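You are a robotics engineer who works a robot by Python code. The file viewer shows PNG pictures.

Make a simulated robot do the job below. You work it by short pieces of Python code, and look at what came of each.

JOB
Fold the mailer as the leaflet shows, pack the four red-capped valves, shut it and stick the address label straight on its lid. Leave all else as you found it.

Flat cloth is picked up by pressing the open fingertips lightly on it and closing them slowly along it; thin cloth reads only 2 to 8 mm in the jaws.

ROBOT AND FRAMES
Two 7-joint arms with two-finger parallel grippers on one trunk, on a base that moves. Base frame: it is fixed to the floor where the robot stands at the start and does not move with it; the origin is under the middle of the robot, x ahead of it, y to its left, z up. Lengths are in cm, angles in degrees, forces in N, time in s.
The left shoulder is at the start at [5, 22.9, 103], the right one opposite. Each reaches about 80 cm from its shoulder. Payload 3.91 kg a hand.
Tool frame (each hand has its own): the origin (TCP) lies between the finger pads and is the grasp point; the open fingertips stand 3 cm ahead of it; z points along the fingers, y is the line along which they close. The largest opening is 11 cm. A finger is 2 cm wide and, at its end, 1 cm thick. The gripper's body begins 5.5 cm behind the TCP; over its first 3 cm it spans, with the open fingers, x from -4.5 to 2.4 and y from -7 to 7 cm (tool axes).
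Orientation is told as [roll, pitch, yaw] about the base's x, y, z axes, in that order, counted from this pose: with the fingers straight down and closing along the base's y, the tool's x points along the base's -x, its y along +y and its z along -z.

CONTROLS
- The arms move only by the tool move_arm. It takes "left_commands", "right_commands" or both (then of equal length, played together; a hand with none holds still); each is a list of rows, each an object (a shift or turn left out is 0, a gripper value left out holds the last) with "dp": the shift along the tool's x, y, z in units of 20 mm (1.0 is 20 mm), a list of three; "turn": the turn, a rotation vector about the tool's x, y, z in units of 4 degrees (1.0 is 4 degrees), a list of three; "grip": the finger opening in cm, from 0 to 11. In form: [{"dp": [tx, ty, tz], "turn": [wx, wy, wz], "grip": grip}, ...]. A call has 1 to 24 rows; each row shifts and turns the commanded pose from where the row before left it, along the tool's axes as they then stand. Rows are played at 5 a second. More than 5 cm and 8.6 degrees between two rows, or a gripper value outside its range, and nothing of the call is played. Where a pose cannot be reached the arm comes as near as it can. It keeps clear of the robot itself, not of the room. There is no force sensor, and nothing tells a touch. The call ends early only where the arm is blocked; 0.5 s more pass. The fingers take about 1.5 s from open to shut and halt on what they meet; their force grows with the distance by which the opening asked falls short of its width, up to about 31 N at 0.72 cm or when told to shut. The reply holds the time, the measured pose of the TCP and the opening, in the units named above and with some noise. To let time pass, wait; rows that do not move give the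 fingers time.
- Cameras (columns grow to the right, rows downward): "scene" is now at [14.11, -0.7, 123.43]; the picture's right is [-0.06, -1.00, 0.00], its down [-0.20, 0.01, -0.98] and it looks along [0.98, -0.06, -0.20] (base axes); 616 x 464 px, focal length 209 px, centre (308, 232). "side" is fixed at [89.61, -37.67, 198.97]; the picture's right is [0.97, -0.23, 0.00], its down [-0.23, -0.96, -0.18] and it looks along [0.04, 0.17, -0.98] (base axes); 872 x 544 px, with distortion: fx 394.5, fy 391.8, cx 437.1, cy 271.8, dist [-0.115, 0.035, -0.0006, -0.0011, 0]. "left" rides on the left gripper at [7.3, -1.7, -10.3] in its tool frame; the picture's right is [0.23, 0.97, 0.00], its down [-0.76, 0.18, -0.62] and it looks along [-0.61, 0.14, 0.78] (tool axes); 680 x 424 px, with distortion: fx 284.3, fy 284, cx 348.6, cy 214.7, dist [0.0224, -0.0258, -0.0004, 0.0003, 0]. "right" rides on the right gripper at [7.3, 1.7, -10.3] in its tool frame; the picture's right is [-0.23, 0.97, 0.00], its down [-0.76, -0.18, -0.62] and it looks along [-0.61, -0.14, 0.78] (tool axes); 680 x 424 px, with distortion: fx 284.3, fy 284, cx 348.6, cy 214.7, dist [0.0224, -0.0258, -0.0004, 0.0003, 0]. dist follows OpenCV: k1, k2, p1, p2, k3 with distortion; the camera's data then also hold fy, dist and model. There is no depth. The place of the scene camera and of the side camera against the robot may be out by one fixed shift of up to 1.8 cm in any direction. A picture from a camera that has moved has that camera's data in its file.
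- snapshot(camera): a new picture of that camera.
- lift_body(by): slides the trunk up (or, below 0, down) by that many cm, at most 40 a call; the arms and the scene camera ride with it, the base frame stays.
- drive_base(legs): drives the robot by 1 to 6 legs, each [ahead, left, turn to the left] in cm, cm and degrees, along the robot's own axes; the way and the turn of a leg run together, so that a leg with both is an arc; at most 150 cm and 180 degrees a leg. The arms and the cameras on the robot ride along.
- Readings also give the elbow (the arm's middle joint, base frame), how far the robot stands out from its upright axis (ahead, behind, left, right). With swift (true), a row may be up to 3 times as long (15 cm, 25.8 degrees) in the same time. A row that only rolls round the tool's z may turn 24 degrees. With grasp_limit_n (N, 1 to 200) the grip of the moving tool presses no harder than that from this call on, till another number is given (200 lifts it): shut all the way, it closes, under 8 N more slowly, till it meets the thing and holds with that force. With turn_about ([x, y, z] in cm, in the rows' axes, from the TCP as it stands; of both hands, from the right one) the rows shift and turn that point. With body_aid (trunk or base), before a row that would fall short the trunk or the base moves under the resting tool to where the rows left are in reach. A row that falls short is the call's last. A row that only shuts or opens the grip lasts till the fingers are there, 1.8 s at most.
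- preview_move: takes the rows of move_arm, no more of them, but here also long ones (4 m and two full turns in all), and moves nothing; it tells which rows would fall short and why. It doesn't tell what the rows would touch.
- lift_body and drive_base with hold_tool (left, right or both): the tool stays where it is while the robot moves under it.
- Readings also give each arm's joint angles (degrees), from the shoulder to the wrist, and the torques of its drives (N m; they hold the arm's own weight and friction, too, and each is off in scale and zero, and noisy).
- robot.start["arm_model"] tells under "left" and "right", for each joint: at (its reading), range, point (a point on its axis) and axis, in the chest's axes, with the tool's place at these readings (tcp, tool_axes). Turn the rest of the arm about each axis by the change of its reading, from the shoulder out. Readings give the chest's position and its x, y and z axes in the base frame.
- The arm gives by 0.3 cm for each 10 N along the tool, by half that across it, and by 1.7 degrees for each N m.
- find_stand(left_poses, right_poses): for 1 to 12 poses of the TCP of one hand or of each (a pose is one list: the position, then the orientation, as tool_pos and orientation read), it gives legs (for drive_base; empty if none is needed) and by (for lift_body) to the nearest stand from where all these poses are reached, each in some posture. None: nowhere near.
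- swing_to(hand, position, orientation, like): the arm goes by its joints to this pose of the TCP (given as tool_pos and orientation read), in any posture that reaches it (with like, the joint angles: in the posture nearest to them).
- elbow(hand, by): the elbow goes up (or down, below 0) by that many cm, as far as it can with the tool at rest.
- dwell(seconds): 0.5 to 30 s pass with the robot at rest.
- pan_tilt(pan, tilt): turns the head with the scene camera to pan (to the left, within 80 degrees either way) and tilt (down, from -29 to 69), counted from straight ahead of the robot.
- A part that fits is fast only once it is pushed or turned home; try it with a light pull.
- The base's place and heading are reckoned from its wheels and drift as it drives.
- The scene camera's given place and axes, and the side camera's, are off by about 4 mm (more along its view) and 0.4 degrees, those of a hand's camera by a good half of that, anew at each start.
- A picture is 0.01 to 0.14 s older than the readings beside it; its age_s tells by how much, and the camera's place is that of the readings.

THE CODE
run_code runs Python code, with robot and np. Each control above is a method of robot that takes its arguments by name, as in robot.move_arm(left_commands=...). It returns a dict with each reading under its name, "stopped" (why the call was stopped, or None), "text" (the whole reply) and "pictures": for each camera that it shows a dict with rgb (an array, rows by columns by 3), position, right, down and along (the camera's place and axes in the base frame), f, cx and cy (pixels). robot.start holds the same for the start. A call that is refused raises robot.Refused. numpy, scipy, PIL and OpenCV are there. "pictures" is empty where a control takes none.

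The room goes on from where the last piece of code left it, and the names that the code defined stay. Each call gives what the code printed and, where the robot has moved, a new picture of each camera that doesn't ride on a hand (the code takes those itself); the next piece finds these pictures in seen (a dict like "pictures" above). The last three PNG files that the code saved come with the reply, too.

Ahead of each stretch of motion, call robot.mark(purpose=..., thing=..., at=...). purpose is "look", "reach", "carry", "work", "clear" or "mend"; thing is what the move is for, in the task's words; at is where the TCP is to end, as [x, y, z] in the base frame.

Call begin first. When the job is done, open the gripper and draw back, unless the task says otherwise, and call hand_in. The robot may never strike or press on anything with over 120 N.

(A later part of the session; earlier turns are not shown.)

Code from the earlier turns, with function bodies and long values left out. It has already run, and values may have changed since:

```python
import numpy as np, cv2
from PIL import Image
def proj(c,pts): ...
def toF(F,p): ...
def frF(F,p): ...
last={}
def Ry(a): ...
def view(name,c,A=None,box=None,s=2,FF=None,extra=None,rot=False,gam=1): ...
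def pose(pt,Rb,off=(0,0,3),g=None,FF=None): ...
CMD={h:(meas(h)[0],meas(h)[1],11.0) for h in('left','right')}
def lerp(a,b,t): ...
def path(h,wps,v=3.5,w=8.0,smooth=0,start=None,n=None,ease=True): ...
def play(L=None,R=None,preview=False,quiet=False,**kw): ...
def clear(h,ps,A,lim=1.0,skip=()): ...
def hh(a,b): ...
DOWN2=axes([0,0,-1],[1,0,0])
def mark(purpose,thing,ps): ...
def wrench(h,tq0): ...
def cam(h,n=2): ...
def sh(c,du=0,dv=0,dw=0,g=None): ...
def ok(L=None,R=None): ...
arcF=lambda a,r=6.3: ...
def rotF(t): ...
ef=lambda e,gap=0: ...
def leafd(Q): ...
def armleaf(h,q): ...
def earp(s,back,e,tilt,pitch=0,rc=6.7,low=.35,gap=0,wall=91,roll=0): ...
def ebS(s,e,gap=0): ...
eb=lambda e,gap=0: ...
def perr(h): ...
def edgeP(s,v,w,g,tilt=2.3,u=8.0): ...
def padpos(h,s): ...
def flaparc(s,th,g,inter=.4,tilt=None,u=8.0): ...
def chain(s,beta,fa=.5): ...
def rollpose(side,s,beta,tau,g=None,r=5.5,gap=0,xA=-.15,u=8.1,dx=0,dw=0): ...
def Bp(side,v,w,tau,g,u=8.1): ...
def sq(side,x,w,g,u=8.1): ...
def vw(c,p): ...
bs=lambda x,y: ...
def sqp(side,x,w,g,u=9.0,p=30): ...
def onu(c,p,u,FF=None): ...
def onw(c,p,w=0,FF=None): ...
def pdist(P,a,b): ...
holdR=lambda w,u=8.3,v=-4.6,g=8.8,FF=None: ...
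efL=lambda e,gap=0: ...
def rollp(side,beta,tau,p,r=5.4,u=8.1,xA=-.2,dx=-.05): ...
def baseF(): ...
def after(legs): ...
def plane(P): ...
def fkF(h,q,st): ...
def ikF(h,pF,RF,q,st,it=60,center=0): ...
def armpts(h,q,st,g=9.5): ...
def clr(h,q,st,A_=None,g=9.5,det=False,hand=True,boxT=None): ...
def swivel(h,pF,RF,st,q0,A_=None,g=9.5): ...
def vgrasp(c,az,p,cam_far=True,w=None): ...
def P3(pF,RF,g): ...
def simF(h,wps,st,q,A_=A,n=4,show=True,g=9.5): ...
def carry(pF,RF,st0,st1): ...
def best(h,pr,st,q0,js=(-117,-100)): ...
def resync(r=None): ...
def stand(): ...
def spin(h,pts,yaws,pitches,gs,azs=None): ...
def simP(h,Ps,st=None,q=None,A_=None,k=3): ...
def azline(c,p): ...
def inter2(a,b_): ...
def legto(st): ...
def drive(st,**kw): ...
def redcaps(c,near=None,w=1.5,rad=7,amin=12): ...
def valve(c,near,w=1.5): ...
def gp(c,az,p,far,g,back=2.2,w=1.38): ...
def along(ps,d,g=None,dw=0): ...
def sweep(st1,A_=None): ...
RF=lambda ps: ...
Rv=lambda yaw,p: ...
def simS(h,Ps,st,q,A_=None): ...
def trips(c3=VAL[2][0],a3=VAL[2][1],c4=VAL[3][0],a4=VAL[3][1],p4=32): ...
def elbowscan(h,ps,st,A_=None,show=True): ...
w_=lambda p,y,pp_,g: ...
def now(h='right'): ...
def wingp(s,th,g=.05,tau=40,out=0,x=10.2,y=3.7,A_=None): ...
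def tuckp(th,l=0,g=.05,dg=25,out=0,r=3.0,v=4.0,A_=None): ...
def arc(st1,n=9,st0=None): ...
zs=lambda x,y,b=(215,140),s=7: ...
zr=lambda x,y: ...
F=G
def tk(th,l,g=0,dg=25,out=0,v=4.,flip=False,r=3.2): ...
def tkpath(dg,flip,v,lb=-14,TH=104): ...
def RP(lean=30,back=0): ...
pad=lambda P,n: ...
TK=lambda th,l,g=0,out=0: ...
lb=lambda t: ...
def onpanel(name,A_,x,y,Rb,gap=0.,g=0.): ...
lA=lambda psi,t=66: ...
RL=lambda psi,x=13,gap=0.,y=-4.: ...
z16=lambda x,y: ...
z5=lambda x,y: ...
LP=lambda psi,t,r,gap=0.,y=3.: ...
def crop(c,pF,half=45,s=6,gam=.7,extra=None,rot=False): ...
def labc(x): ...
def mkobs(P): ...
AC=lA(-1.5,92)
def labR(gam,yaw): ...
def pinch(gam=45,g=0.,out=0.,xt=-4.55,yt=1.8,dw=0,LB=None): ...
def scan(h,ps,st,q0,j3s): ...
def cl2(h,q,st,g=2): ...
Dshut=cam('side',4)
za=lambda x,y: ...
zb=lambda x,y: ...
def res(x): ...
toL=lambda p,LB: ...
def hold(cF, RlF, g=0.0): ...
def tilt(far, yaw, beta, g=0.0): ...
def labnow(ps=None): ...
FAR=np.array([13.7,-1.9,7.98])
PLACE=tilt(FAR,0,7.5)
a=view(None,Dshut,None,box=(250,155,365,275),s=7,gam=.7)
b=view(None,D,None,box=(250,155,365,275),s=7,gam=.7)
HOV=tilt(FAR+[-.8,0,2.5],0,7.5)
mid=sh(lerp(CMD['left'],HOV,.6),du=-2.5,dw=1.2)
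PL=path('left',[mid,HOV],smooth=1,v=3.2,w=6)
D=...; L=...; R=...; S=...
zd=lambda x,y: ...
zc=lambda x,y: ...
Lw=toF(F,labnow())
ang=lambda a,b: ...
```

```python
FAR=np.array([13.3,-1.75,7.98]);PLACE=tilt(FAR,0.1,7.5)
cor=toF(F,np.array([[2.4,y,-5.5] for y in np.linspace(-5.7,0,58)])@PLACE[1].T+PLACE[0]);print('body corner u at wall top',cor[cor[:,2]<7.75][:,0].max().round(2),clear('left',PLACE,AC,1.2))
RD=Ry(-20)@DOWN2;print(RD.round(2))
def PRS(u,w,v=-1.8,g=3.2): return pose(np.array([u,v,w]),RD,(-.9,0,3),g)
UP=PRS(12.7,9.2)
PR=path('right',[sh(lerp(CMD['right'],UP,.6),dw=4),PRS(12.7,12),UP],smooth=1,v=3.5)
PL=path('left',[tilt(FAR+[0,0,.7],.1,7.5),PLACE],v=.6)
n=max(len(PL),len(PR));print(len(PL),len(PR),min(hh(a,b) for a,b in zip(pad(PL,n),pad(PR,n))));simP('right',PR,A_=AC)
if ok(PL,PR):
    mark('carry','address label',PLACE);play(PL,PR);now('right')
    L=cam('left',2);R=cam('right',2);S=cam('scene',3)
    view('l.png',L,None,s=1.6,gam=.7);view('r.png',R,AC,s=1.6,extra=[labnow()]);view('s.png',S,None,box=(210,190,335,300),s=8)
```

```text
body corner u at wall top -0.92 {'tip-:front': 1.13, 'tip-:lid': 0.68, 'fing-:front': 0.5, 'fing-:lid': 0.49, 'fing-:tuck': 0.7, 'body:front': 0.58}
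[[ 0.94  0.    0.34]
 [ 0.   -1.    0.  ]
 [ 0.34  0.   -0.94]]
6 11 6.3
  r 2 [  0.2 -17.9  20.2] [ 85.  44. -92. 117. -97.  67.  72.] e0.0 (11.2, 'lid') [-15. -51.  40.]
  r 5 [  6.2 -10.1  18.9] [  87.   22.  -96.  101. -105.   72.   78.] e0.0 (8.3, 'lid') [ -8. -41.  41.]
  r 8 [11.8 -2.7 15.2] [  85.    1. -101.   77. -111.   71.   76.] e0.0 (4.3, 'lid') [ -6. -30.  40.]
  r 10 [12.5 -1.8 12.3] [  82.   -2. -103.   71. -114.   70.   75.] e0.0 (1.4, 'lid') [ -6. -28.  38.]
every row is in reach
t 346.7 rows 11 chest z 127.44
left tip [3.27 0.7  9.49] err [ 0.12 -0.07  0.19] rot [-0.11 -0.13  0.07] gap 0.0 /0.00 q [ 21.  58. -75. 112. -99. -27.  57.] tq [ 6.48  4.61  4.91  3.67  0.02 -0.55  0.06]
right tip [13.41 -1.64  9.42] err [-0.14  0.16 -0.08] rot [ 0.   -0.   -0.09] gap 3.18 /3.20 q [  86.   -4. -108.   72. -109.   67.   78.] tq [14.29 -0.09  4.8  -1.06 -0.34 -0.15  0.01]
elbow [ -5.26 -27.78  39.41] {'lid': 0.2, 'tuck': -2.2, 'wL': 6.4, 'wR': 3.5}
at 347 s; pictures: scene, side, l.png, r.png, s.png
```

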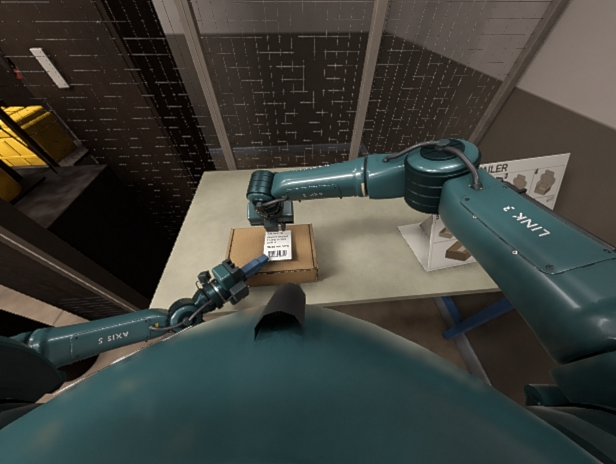

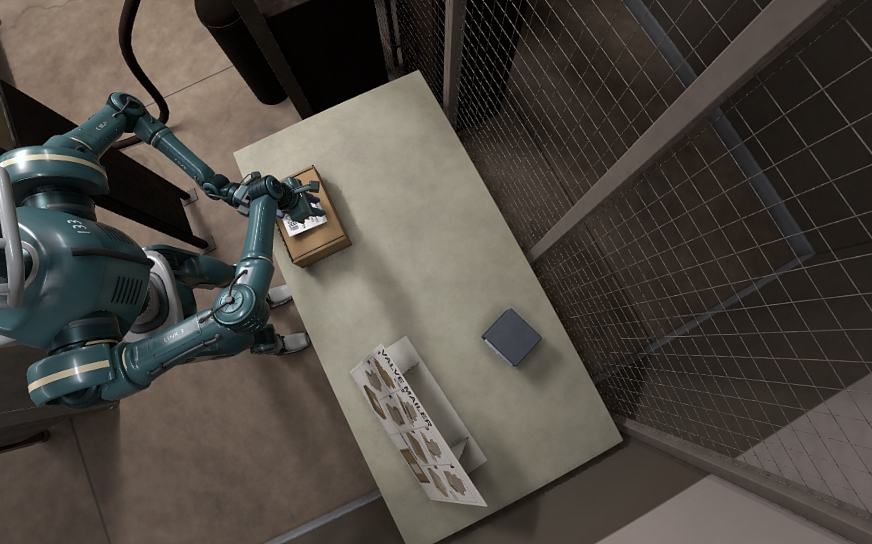

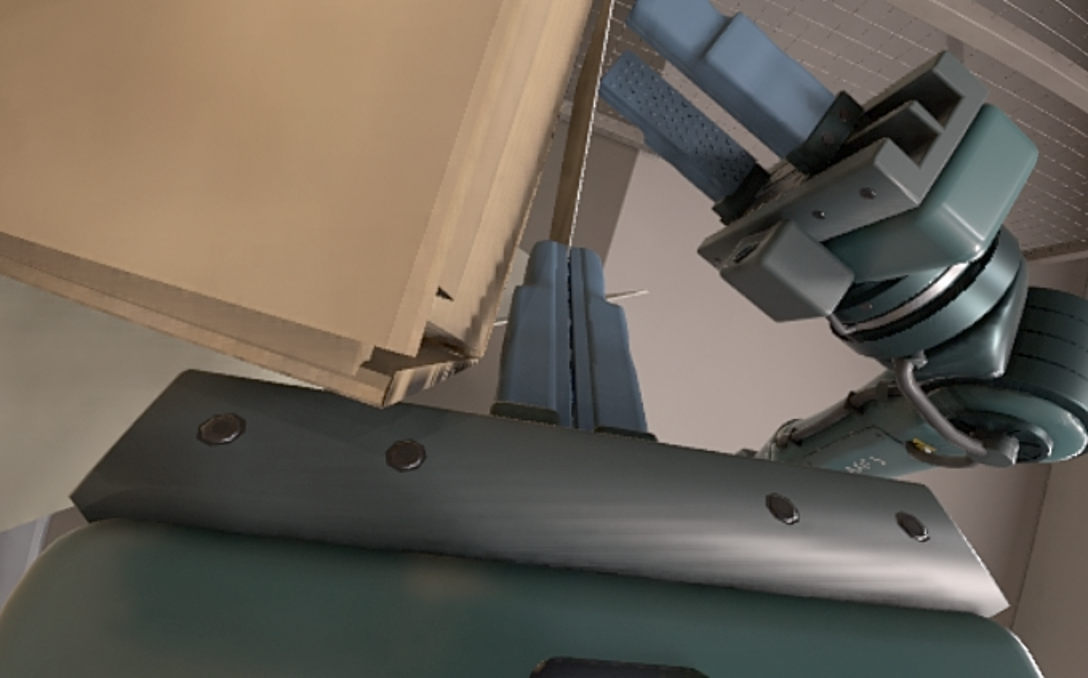

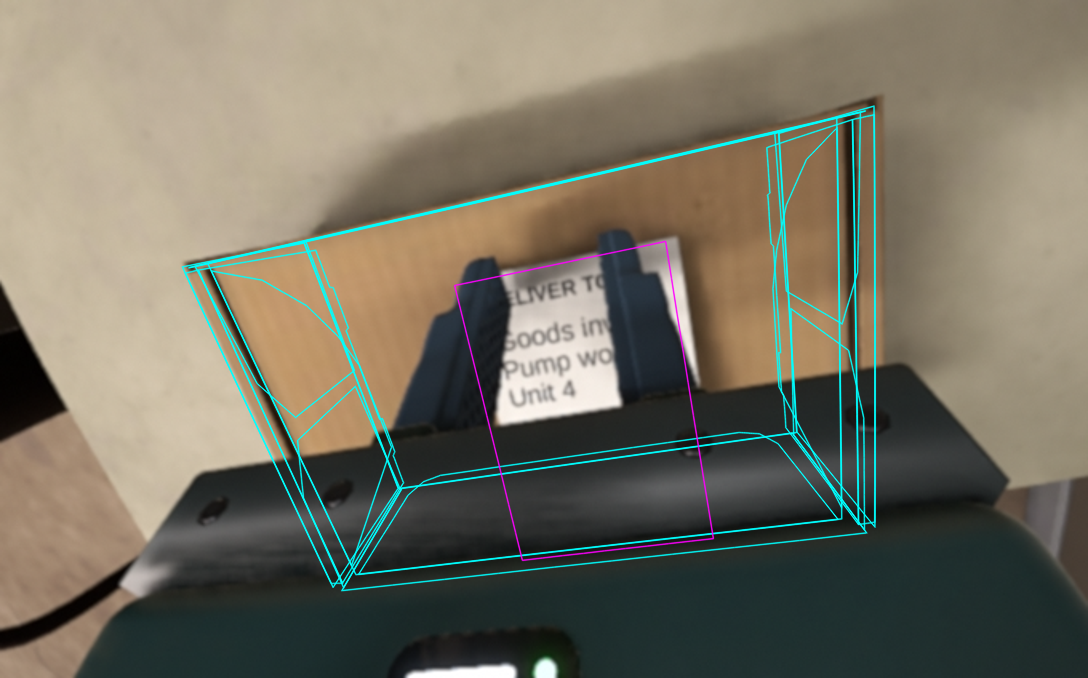

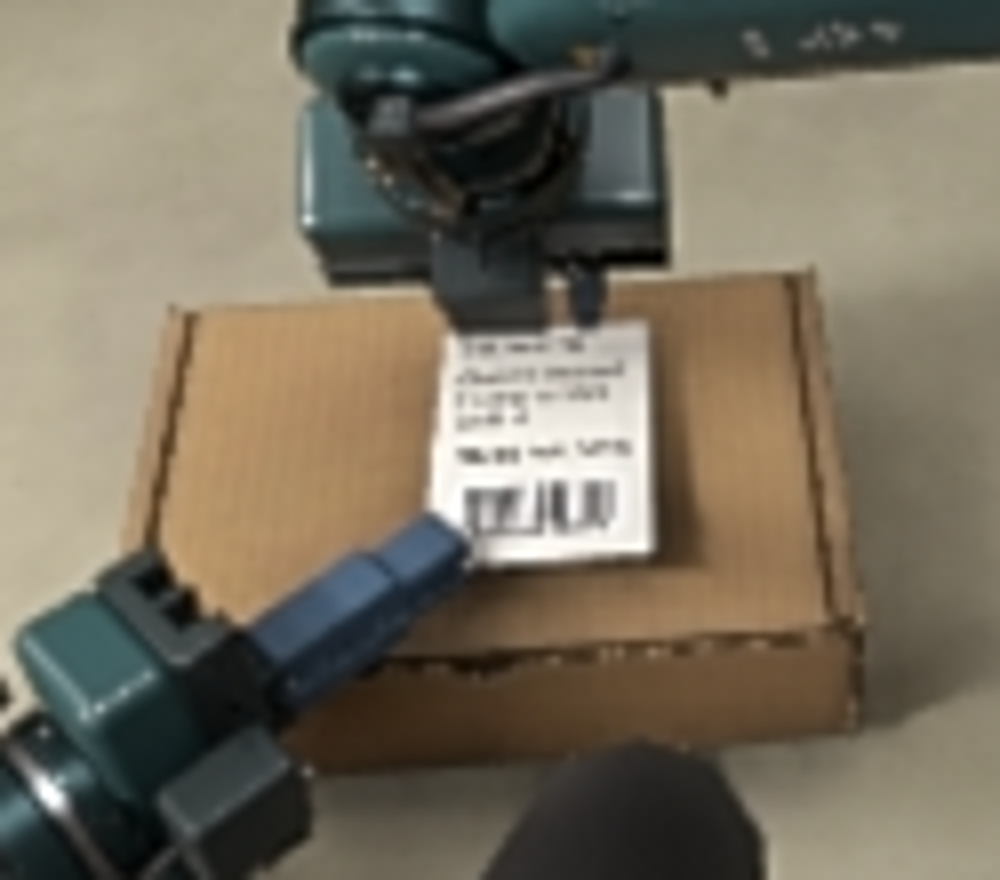

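```python
a,b=[onw(R,z16(*p),8.15) for p in[(502,269.5),(678,237)]];c_=onw(R,z16(699,386),9.0);h0,h1=[onw(R,z16(*p),8.04) for p in[(215,259),(845,106)]]
print(a.round(2),b.round(2),ang(b,a)-90,ang(c_,b),'hinge',h0.round(2),h1.round(2),ang(h1,h0)-90)
V=-2.2;tq0=np.array(last['right_joint torques'])
PL2=tilt(FAR+[0,0,-.15],.1,7.5)
mark('work','address label',PRS(12.7,7.9,V))
play([PL2]*3,[PRS(12.7,8.6,V),PRS(12.7,8.1,V),PRS(12.7,7.9,V)]);print(wrench('right',tq0))
L=cam('left',2);view('l0.png',L,None,s=1.3,gam=.7)
op=(PL2[0],PL2[1],.7)
play([op,op,sh(op,du=-.4),sh(op,du=-1.2),sh(op,du=-2.2),sh(op,du=-3.2,dv=.6,dw=.2)],[PRS(12.7,7.8,V)]*6);print(wrench('right',tq0))
L=cam('left',2);R=cam('right',2);S=cam('scene',3)
view('l.png',L,None,s=1.3,gam=.7);view('s.png',S,None,box=(210,190,335,300),s=8)
```

```text
[13.61  0.15  8.15] [13.47 -6.08  8.15] -1.269999999999996 -0.85 hinge [16.15 10.8   8.04] [ 16.33 -11.52   8.04] 0.480000000000004
t 347.8 rows 3 chest z 127.92
left tip [3.37 0.75 9.21] err [ 0.22 -0.02  0.07] rot [-0.09  0.15  0.05] gap 0.0 /0.00 q [  22.   57.  -75.  111. -100.  -27.   58.] tq [ 6.95  3.98  5.63  4.74 -0.23 -0.91 -0.14]
right tip [13.39 -1.99  8.27] err [-0.15  0.21  0.07] rot [ 0.09 -0.   -0.15] gap 3.18 /3.20 q [  85.   -4. -110.   72. -109.   64.   79.] tq [12.56  0.35  3.12 -0.51  0.06  0.17  0.03]
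[-1.13 -1.14 -3.76]
t 349.7 rows 6 chest z 127.9
left tip [-0.01  1.46  9.57] err [0.05 0.1  0.23] rot [-0.02  0.22  0.05] gap 0.8 /0.70 q [ 17.  60. -76. 116. -99. -30.  55.] tq [ 5.84  4.85  3.71  3.38 -0.14 -0.67  0.06]
right tip [13.41 -2.01  8.16] err [-0.13  0.19  0.06] rot [-0.    0.1   0.01] gap 3.18 /3.20 q [  85.   -4. -110.   72. -109.   64.   79.] tq [13.93 -0.65  4.53 -0.77 -0.24 -0.06  0.05]
[-0.7  -0.15 -0.33]
at 350 s; pictures: scene, side, l0.png, l.png, s.png
```

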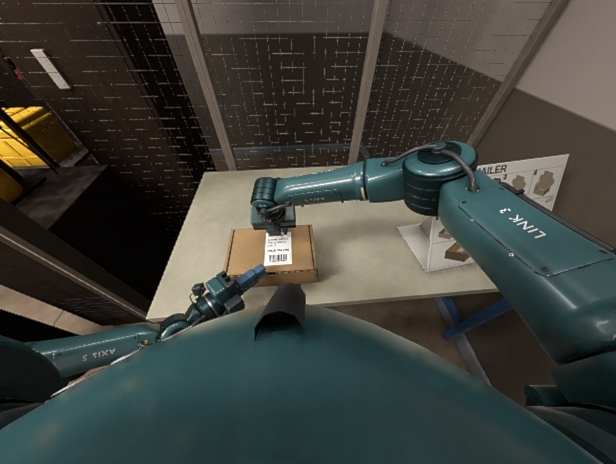

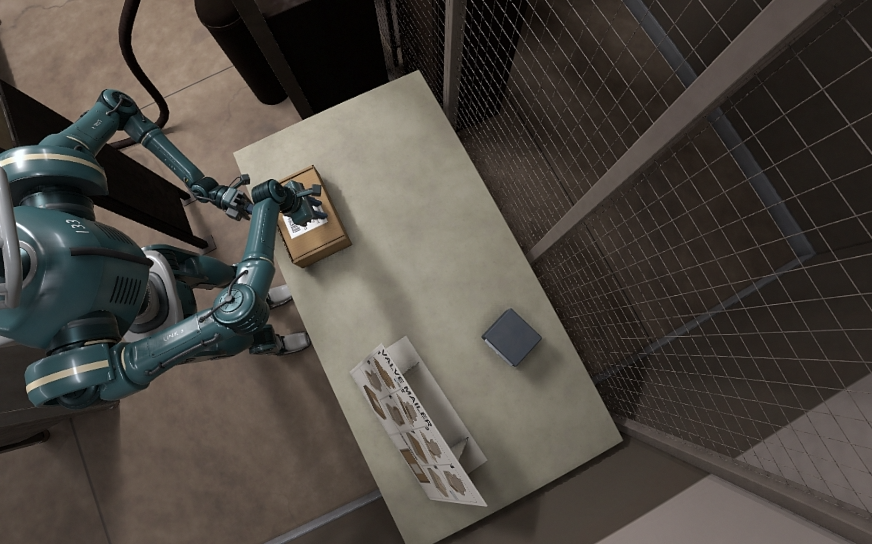

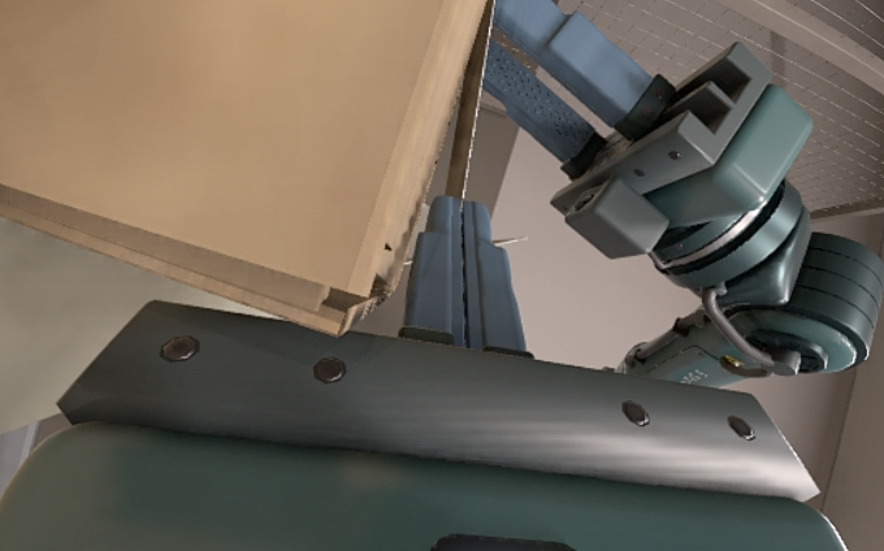

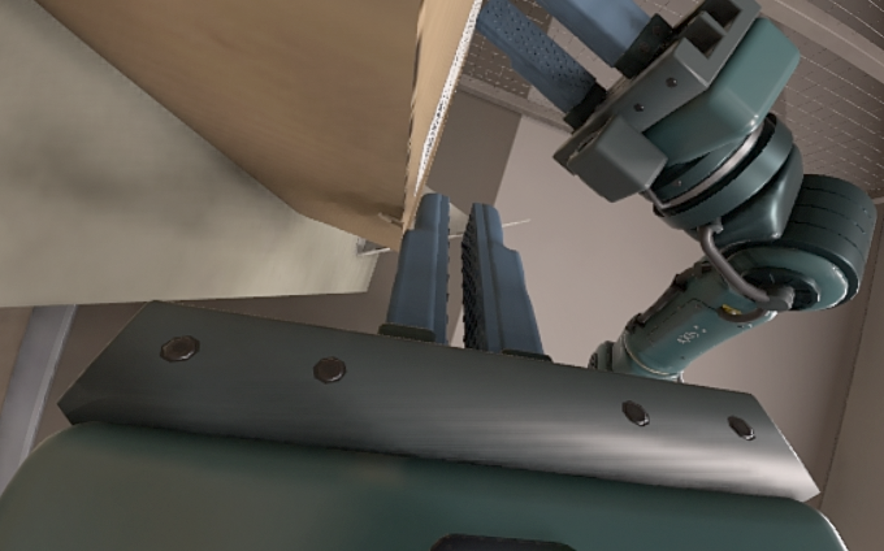

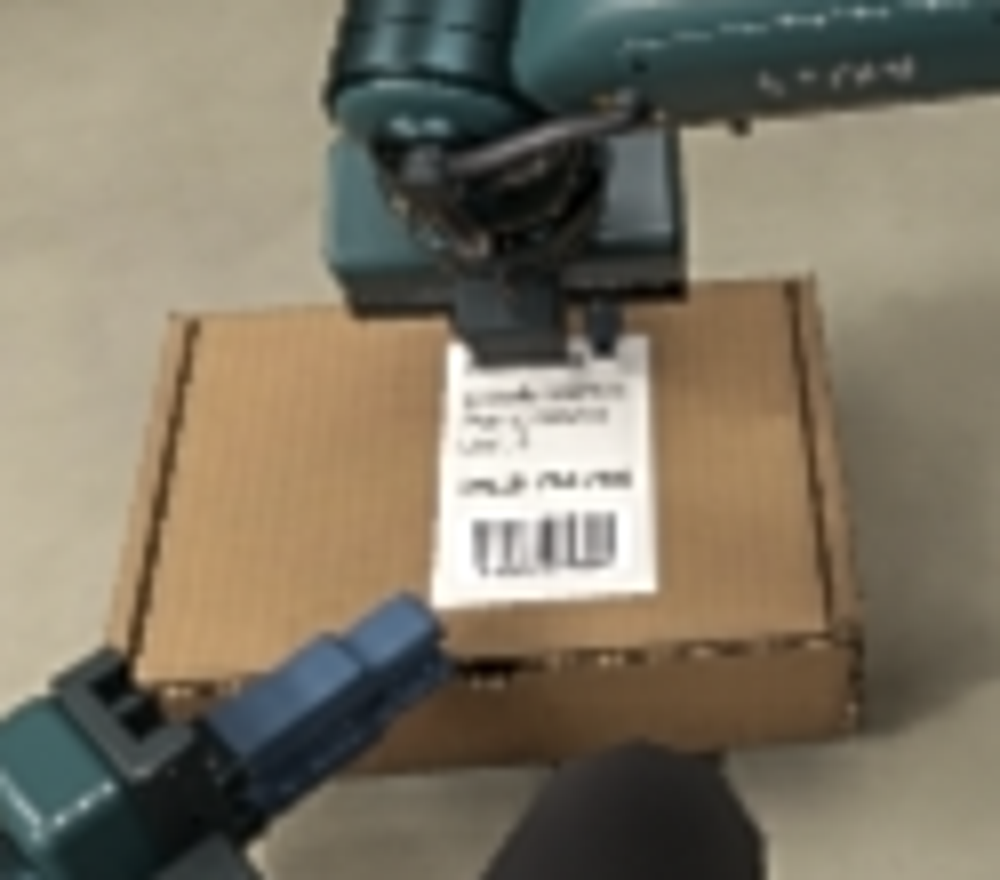

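```python
def rect(c,s=40,gam=1):
    u=np.arange(18,-2,-1/s);v=np.arange(14,-14,-1/s);Vv,Uu=np.meshgrid(v,u);W=7.72+Uu*.02
    uv=proj(c,frF(F,np.stack([Uu,Vv,W],-1).reshape(-1,3))).reshape(len(u),len(v),2).astype(np.float32)
    return cv2.remap(c['rgb'],uv[...,0],uv[...,1],cv2.INTER_CUBIC)
def line(im,kind,fixed,lo,hi,rng,s=40):
    # kind 'v': edge running along u; 'u': edge running along v. mode from lo/hi window; returns angle, mean position
    g=im.astype(float);pts=[]
    for t in np.arange(rng[0],rng[1],.2):
        if kind=='v': i=int((18-t)*s);j0,j1=int((14-hi)*s),int((14-lo)*s);pr=g[i-3:i+4,j0:j1].mean(0);xs=14-np.arange(j0,j1)/s
        else: j=int((14-t)*s);i0,i1=int((18-hi)*s),int((18-lo)*s);pr=g[i0:i1,j-3:j+4].mean(1);xs=18-np.arange(i0,i1)/s
        if fixed=='edge': d=np.abs(np.gradient(pr[:,2]))
        else: d=pr[:,0].max()-pr[:,0]
        d=np.maximum(d-.6*d.max(),0);pts.append((t,(d*xs).sum()/d.sum()))
    pts=np.array(pts);k=np.polyfit(pts[:,0],pts[:,1],1)
    return round(float(np.degrees(np.arctan(k[0]))*(1 if kind=='v' else -1)),2),round(float(pts[:,1].mean()),2)
S=cam('scene',6);D=cam('side',6);R=cam('right',3)
iS,iD,iR=rect(S),rect(D),rect(R)
print('scene lid gaps',line(iS,'v','dark',10.9,12.2,(3,15)),line(iS,'v','dark',-12.3,-11,(1,15)),'label',line(iS,'v','edge',1,2.5,(3,12.5)),line(iS,'v','edge',-6.7,-5.5,(2.5,12.5)),line(iS,'u','edge',1.2,2.6,(-5.5,1)))
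print('side lid gap',line(iD,'v','dark',-12.2,-10.9,(1,15)),'label',line(iD,'v','edge',-6.5,-5.3,(2.6,12)))
print('right lid gaps',line(iR,'v','dark',10.9,12.1,(8,15)),line(iR,'v','dark',-12.3,-11.2,(6.5,15)),'label',line(iR,'v','edge',-6.7,-5.6,(7,13)))
Image.fromarray(iS).save('a.png');Image.fromarray(iD).save('b.png');Image.fromarray(iR).save('c.png')
```

```text
scene lid gaps (0.08, 11.71) (0.53, -11.61) label (-0.57, 1.82) (0.28, -5.8) (0.41, 1.99)
side lid gap (0.74, -11.52) label (0.24, -5.67)
right lid gaps (-0.49, 11.27) (-0.08, -11.71) label (4.48, -6.08)
at 350 s; pictures: a.png, b.png, c.png
```

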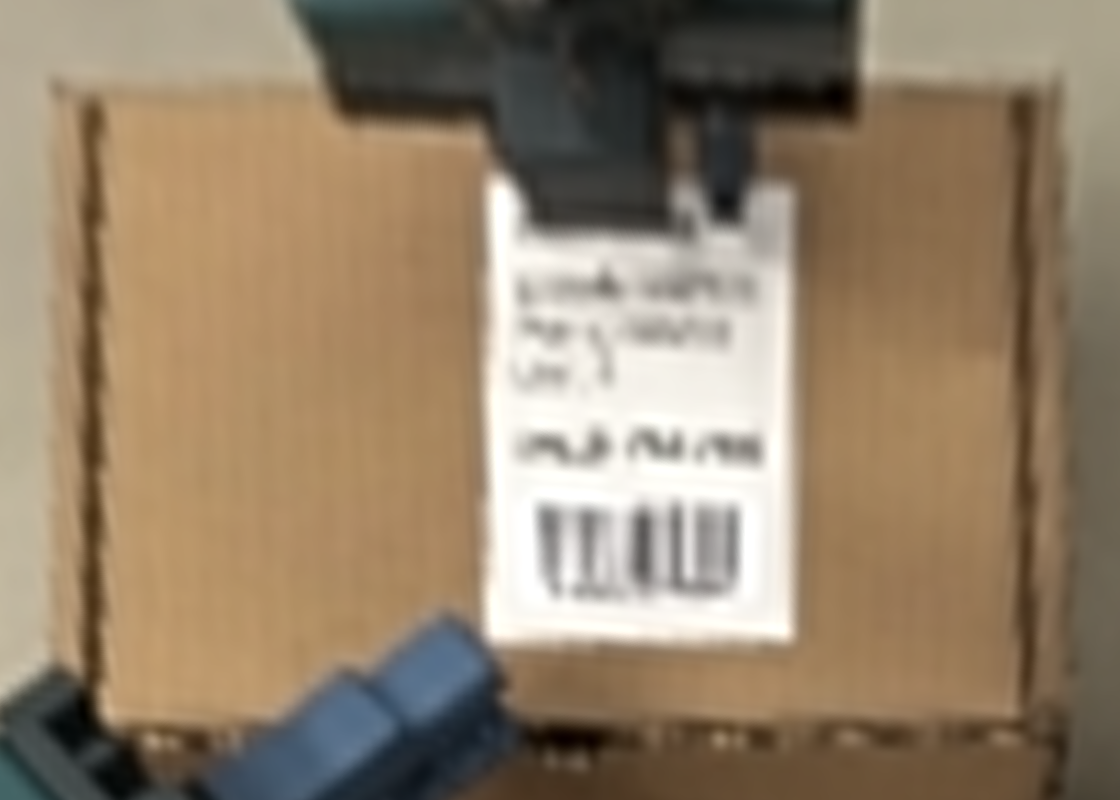

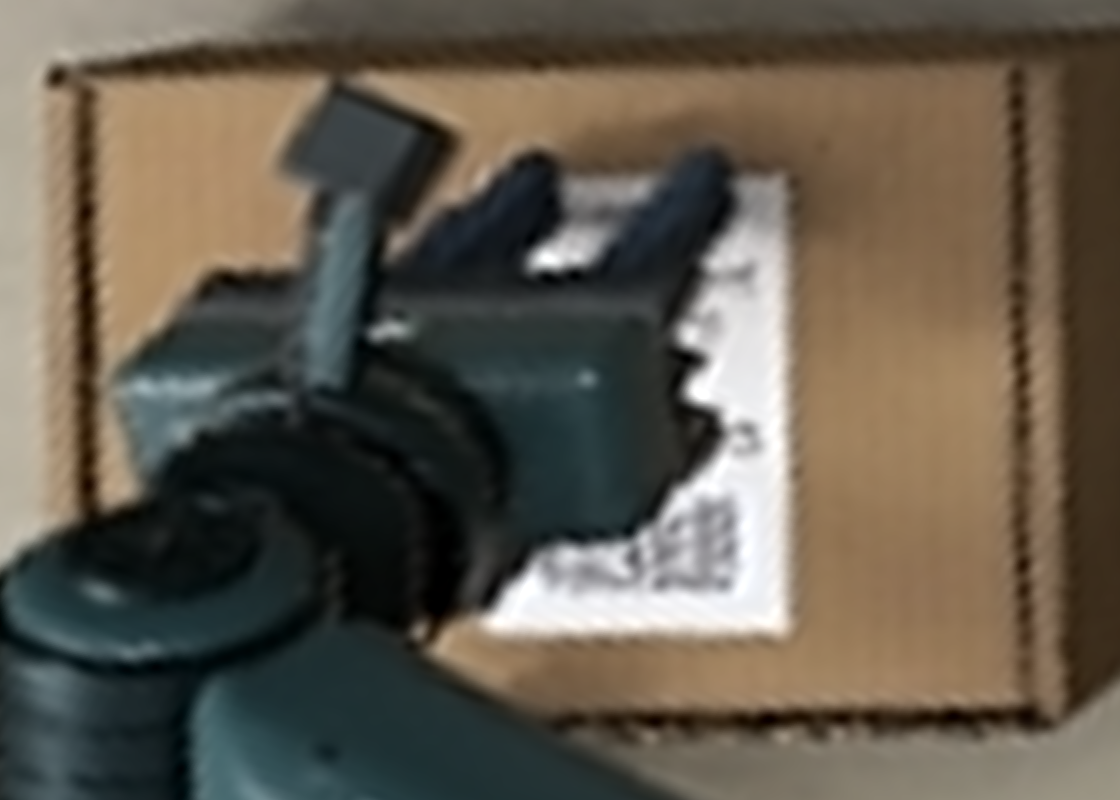

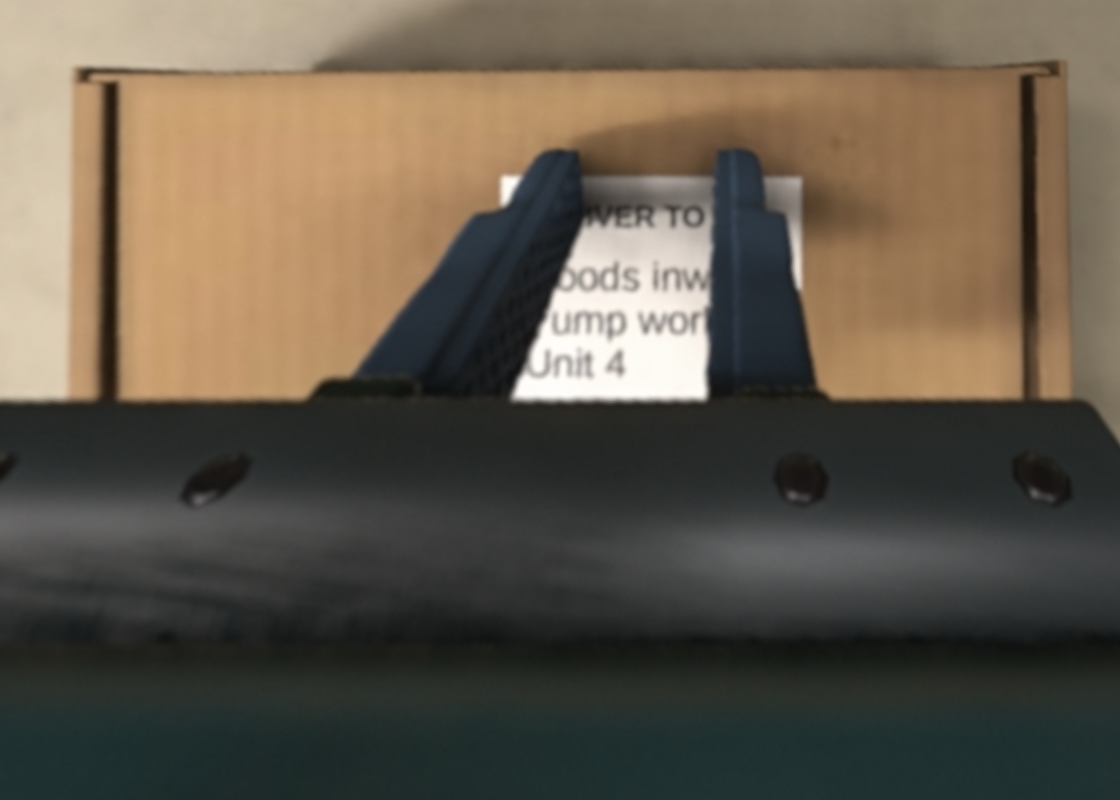

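```python
c=CMD['left'];LB_=sh(c,du=-6,dv=6,dw=3,g=3)
PL=path('left',[sh(c,du=-1.5,dv=1,dw=.6),LB_],v=2)
PR=[PRS(12.7,7.55,V),PRS(12.7,7.3,V),PRS(12.7,7.3,V),PRS(12.7,7.3,V),PRS(12.7,7.3,V)]
mark('work','address label',PRS(3,7.1,V));play(PL,PR);print(wrench('right',tq0))
play(R=[PRS(12.1,7.3,V),PRS(11.2,7.28,V),PRS(10.3,7.25,V)]);print(wrench('right',tq0))
S=cam('scene',3);R=cam('right',2);L=cam('left',2)
Image.fromarray(rect(S)).save('a.png');Image.fromarray(rect(R)).save('c.png');view('l.png',L,None,s=1.4,gam=.7)
```

```text
t 352.4 rows 7 chest z 127.79
left tip [-6.06  7.31 12.53] err [-0.01 -0.06  0.18] rot [-0.3   0.23  0.16] gap 3.05 /3.00 q [  11.   76.  -79.  126. -109.  -40.   62.] tq [ 4.02  6.17  2.98  2.89 -0.14 -0.66  0.04]
right tip [13.5  -2.2   8.04] err [-0.05 -0.01  0.44] rot [ 0.09 -0.1  -0.05] gap 3.18 /3.20 q [  85.   -4. -110.   72. -109.   64.   79.] tq [11.01  0.46  2.12 -1.17 -0.11 -0.03  0.01]
[ 1.65 -0.27 -8.71]
t 353.5 rows 3 chest z 127.79
left tip [-6.02  7.31 12.52] err [ 0.03 -0.06  0.17] rot [-0.3   0.23  0.16] gap 3.05 /3.00 q [  11.   76.  -79.  126. -109.  -40.   62.] tq [ 3.64  6.77  2.96  3.59 -0.08 -0.63 -0.01]
right tip [11.41 -2.09  7.96] err [0.23 0.1  0.39] rot [ 0.09 -0.7  -0.05] gap 3.18 /3.20 q [  86.   -2. -111.   78. -112.   65.   84.] tq [ 9.09 -1.01  2.54  0.39  0.89  0.2  -0.03]
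[-4.13 -0.73 -7.24]
at 353 s; pictures: scene, side, a.png, c.png, l.png
```

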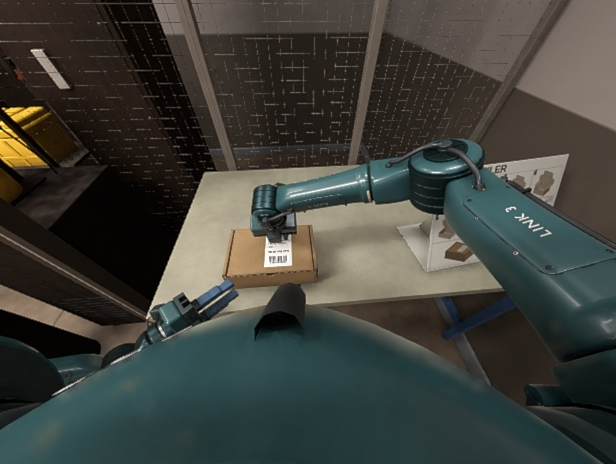

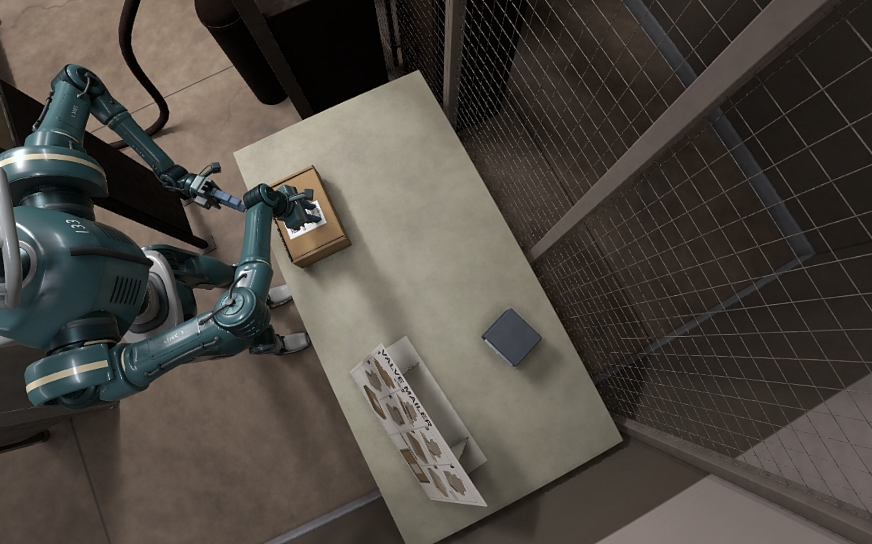

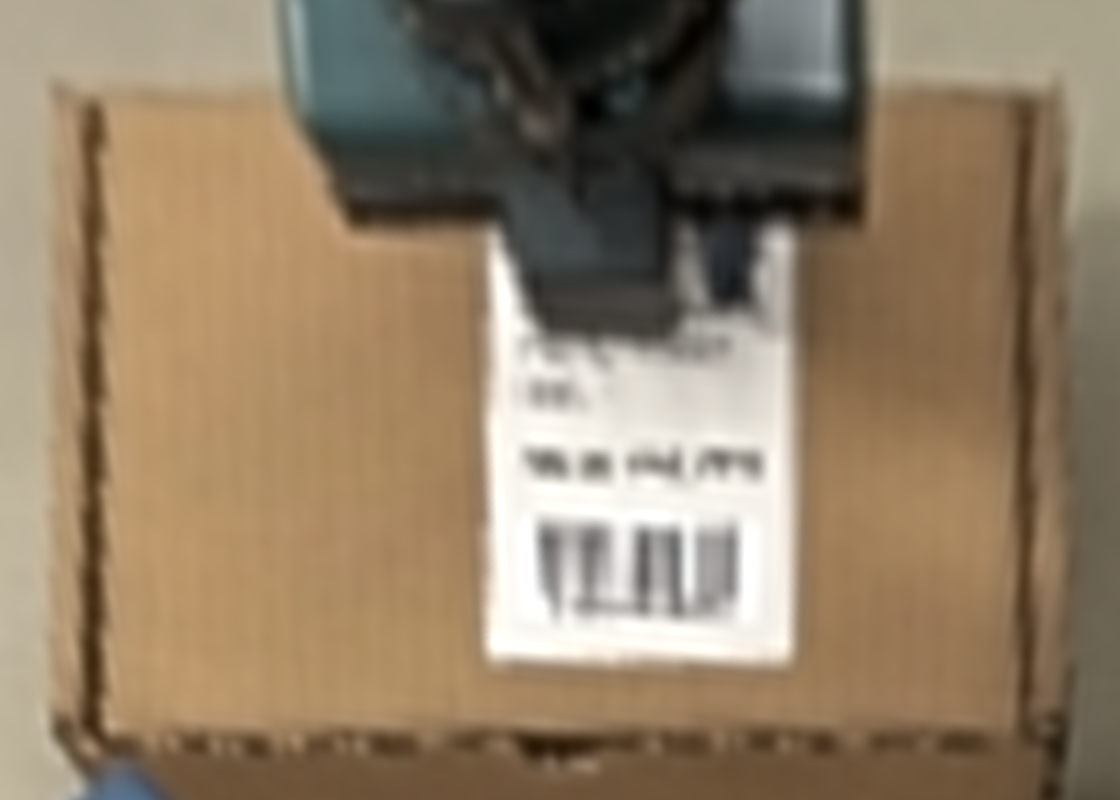

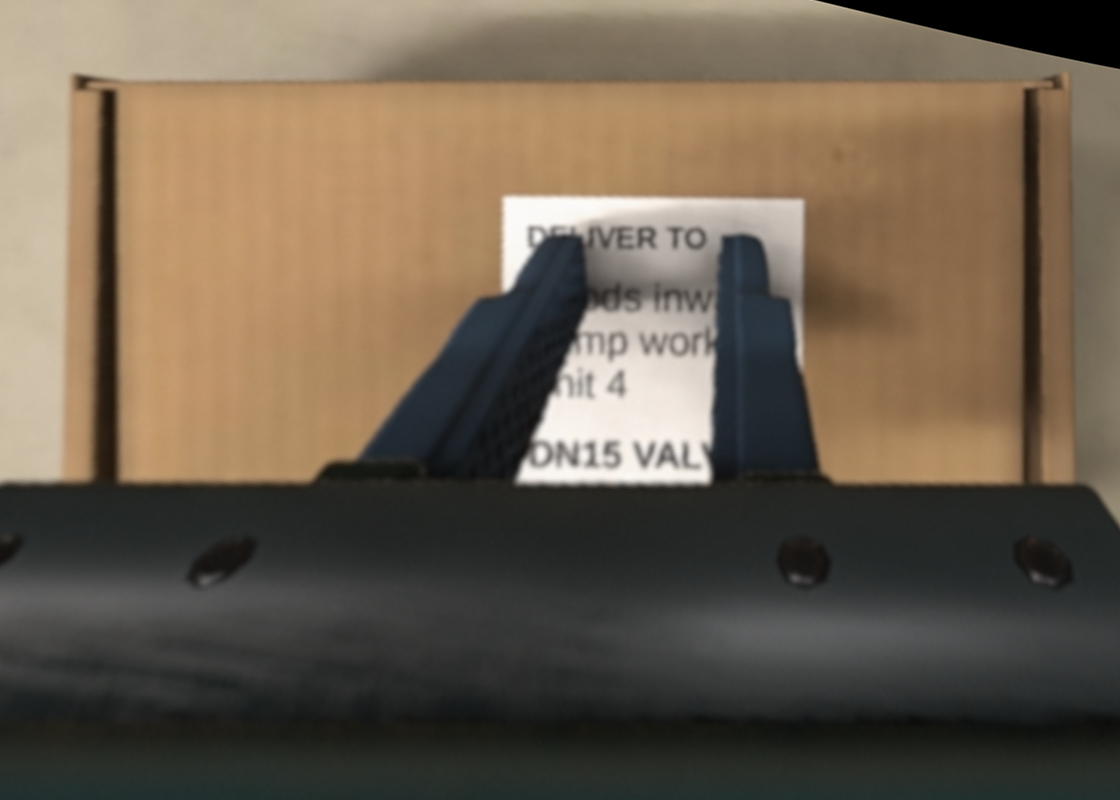

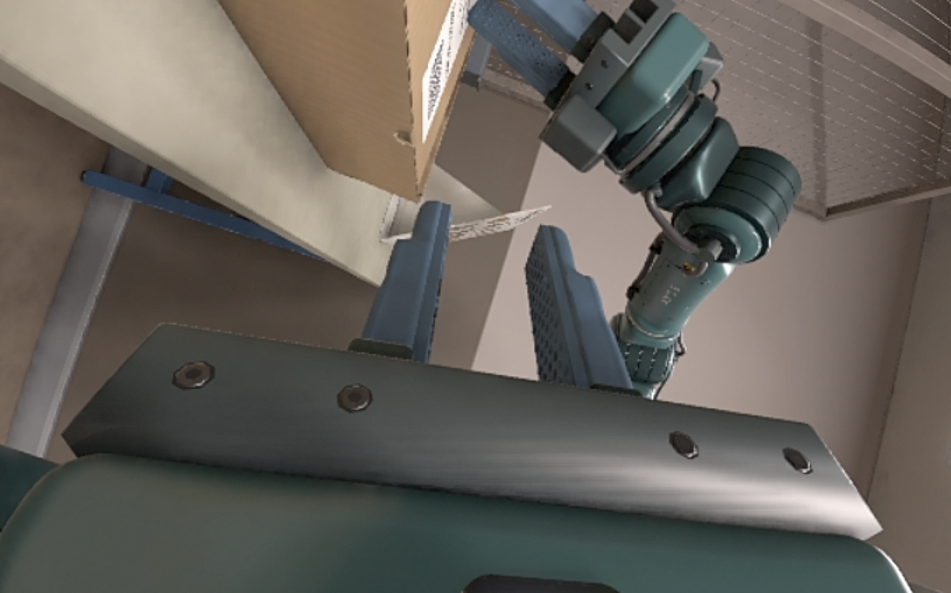

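```python
PR=[PRS(10.4,7.8,V),PRS(9.6,8.5,V),PRS(8.2,8.5,V),PRS(7.5,7.8,V),PRS(7.5,7.2,V),PRS(7.5,6.85,V)]+[PRS(7.5,6.85,V)]*2
mark('work','address label',PR[-1]);play(R=PR);print(wrench('right',tq0))
R1=cam('right',2)
PR=[PRS(7.5,7.6,V),PRS(6.4,8.4,V),PRS(4.2,8.4,V),PRS(3.0,7.7,V),PRS(2.9,7.1,V),PRS(2.9,6.75,V)]+[PRS(2.9,6.75,V)]*2
mark('work','address label',PR[-1]);play(R=PR);print(wrench('right',tq0))
R2=cam('right',2);S=cam('scene',3);L=cam('left',2)
Image.fromarray(rect(R1)).save('a.png');Image.fromarray(rect(R2)).save('c.png');view('l.png',L,None,s=1.4,gam=.7)
```

```text
t 355.2 rows 8 chest z 127.81
left tip [-6.08  7.29 12.53] err [-0.03 -0.08  0.18] rot [-0.17  0.09  0.16] gap 3.05 /3.00 q [  11.   76.  -79.  126. -109.  -40.   62.] tq [ 3.57  5.87  2.65  3.08 -0.05 -0.62  0.01]
right tip [ 8.38 -2.1   7.85] err [0.02 0.1  0.69] rot [-0.   -0.3  -0.09] gap 3.18 /3.20 q [  86.   -1. -112.   85. -114.   67.   90.] tq [ 7.44 -0.91  0.98 -0.1   0.55 -0.49  0.05]
[  0.07   1.79 -14.8 ]
t 356.9 rows 8 chest z 127.81
left tip [-6.06  7.29 12.52] err [-0.01 -0.08  0.17] rot [-0.3   0.23  0.16] gap 3.05 /3.00 q [  11.   76.  -79.  126. -109.  -40.   62.] tq [ 3.33  6.1   2.96  3.23  0.02 -0.6  -0.04]
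right tip [ 3.68 -2.09  7.79] err [-0.09  0.12  0.73] rot [-0.09 -0.5  -0.12] gap 3.18 /3.20 q [  86.    0. -112.   94. -118.   70.   99.] tq [ 6.34 -1.18  0.56  0.79  0.94 -0.65  0.09]
[ -2.37   1.52 -15.45]
at 357 s; pictures: scene, side, a.png, c.png, l.png
```

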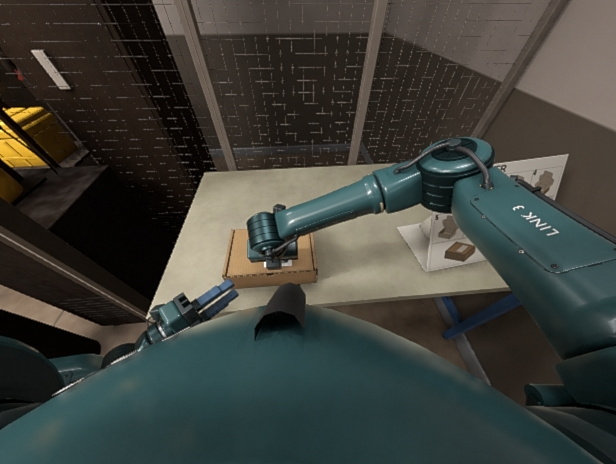

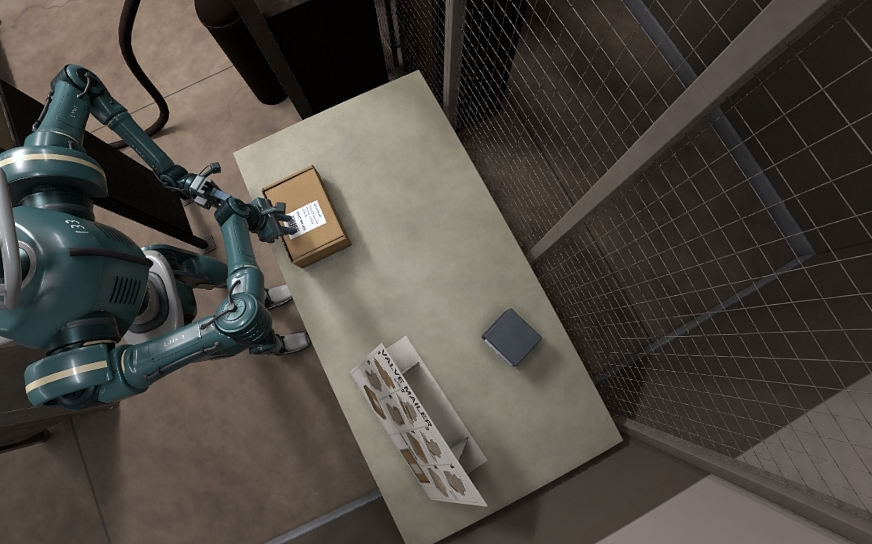

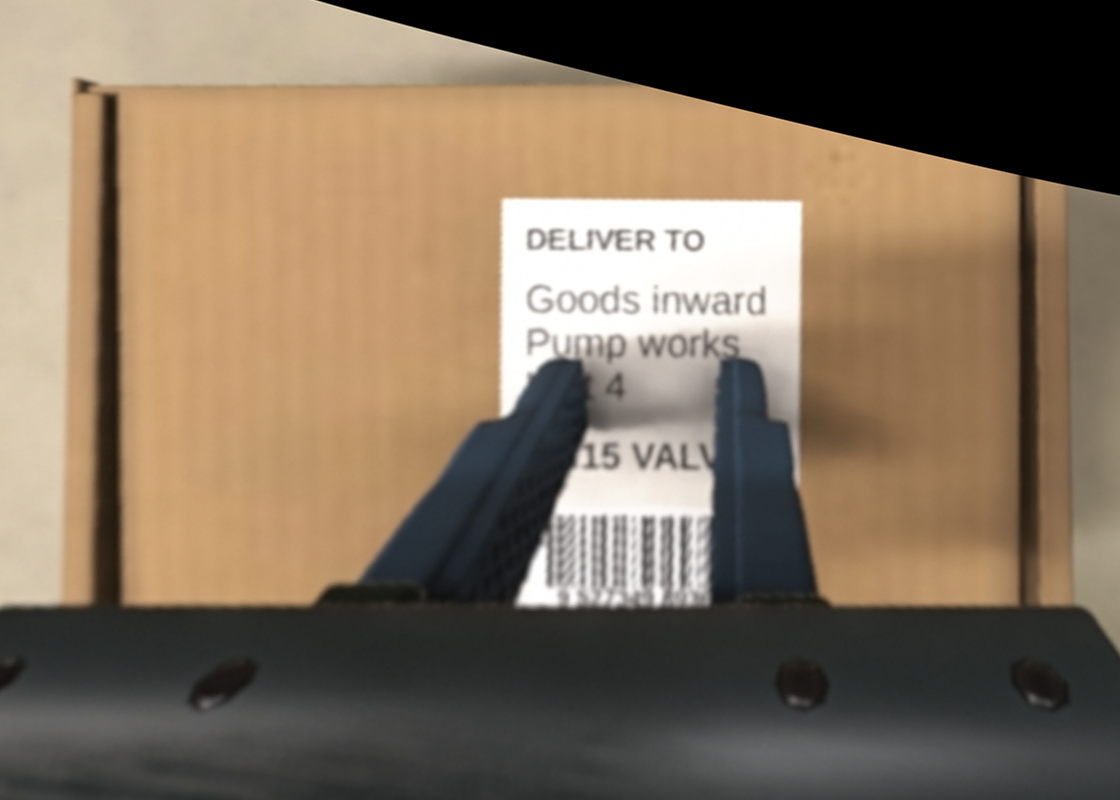

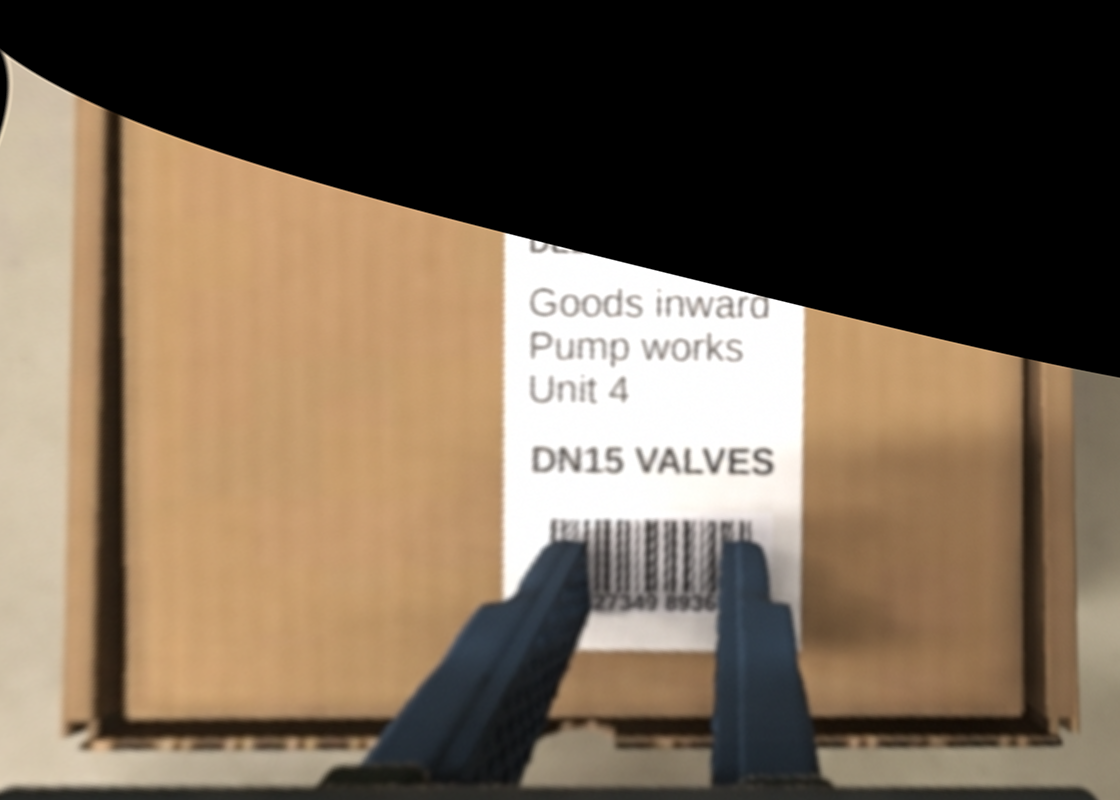

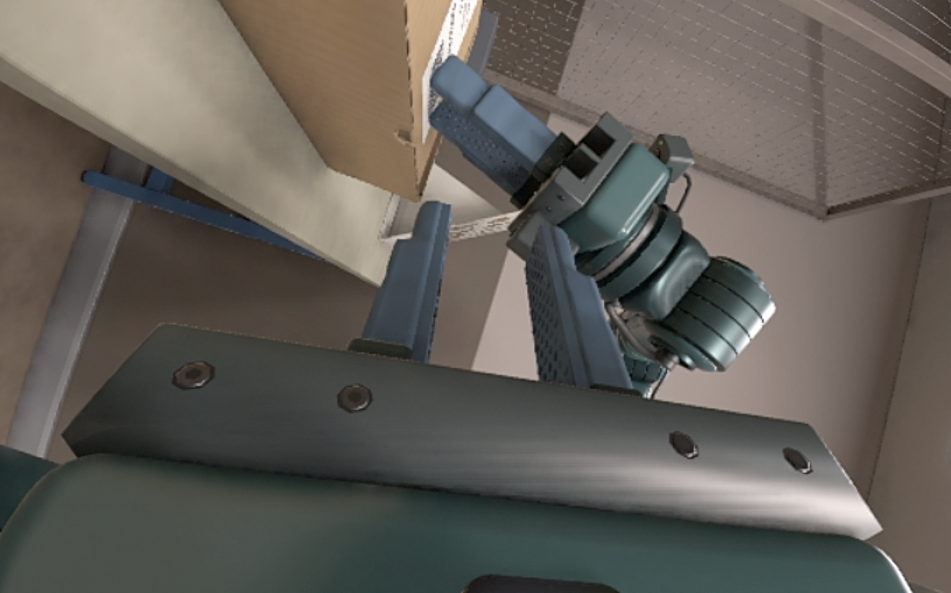

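```python
G_=4.6
PR=[PRS(2.9,7.6,V),PRS(4,8.6,V,3.8),PRS(7,9,V,G_),PRS(10,8.8,V,G_),PRS(12,8.2,V,G_),PRS(12.2,7.5,V,G_),PRS(12.2,7.2,V,G_)]+[PRS(u,7.2-(12.2-u)*.02,V,G_) for u in(11.4,10,8.5,7,5.5,4,3,2.7)]
mark('work','address label',PR[-1]);play(R=PR);print(wrench('right',tq0))
R3=cam('right',3);i2,i3=rect(R2),rect(R3)
for im in(i2,i3): print('near edge',line(im,'u','edge',1.2,2.4,(-3.5,-1.2)),'lid front',line(im,'u','edge',-.15,.5,(3,9)),line(im,'u','edge',-.15,.5,(-10.5,-7.5)))
Image.fromarray(i3).save('c.png')
```

```text
t 360.2 rows 15 chest z 128.08
left tip [-5.89  7.38 12.48] err [0.17 0.01 0.13] rot [-0.3   0.23  0.16] gap 3.05 /3.00 q [  11.   76.  -79.  125. -109.  -40.   62.] tq [ 4.08  6.86  3.23  3.55  0.01 -0.61 -0.03]
right tip [ 4.09 -2.18  8.03] err [0.49 0.03 0.69] rot [-0.1  -1.2  -0.32] gap 4.63 /4.60 q [  86.    0. -112.   94. -119.   71.  100.] tq [ 3.62 -2.6   0.16  3.01  2.15 -0.5   0.13]
[ -8.84   0.13 -14.7 ]
near edge (-0.57, 1.74) lid front (2.06, 0.08) (-0.13, 0.09)
near edge (-1.68, 1.88) lid front (1.31, 0.18) (-3.43, 0.07)
at 360 s; pictures: scene, side, c.png
```

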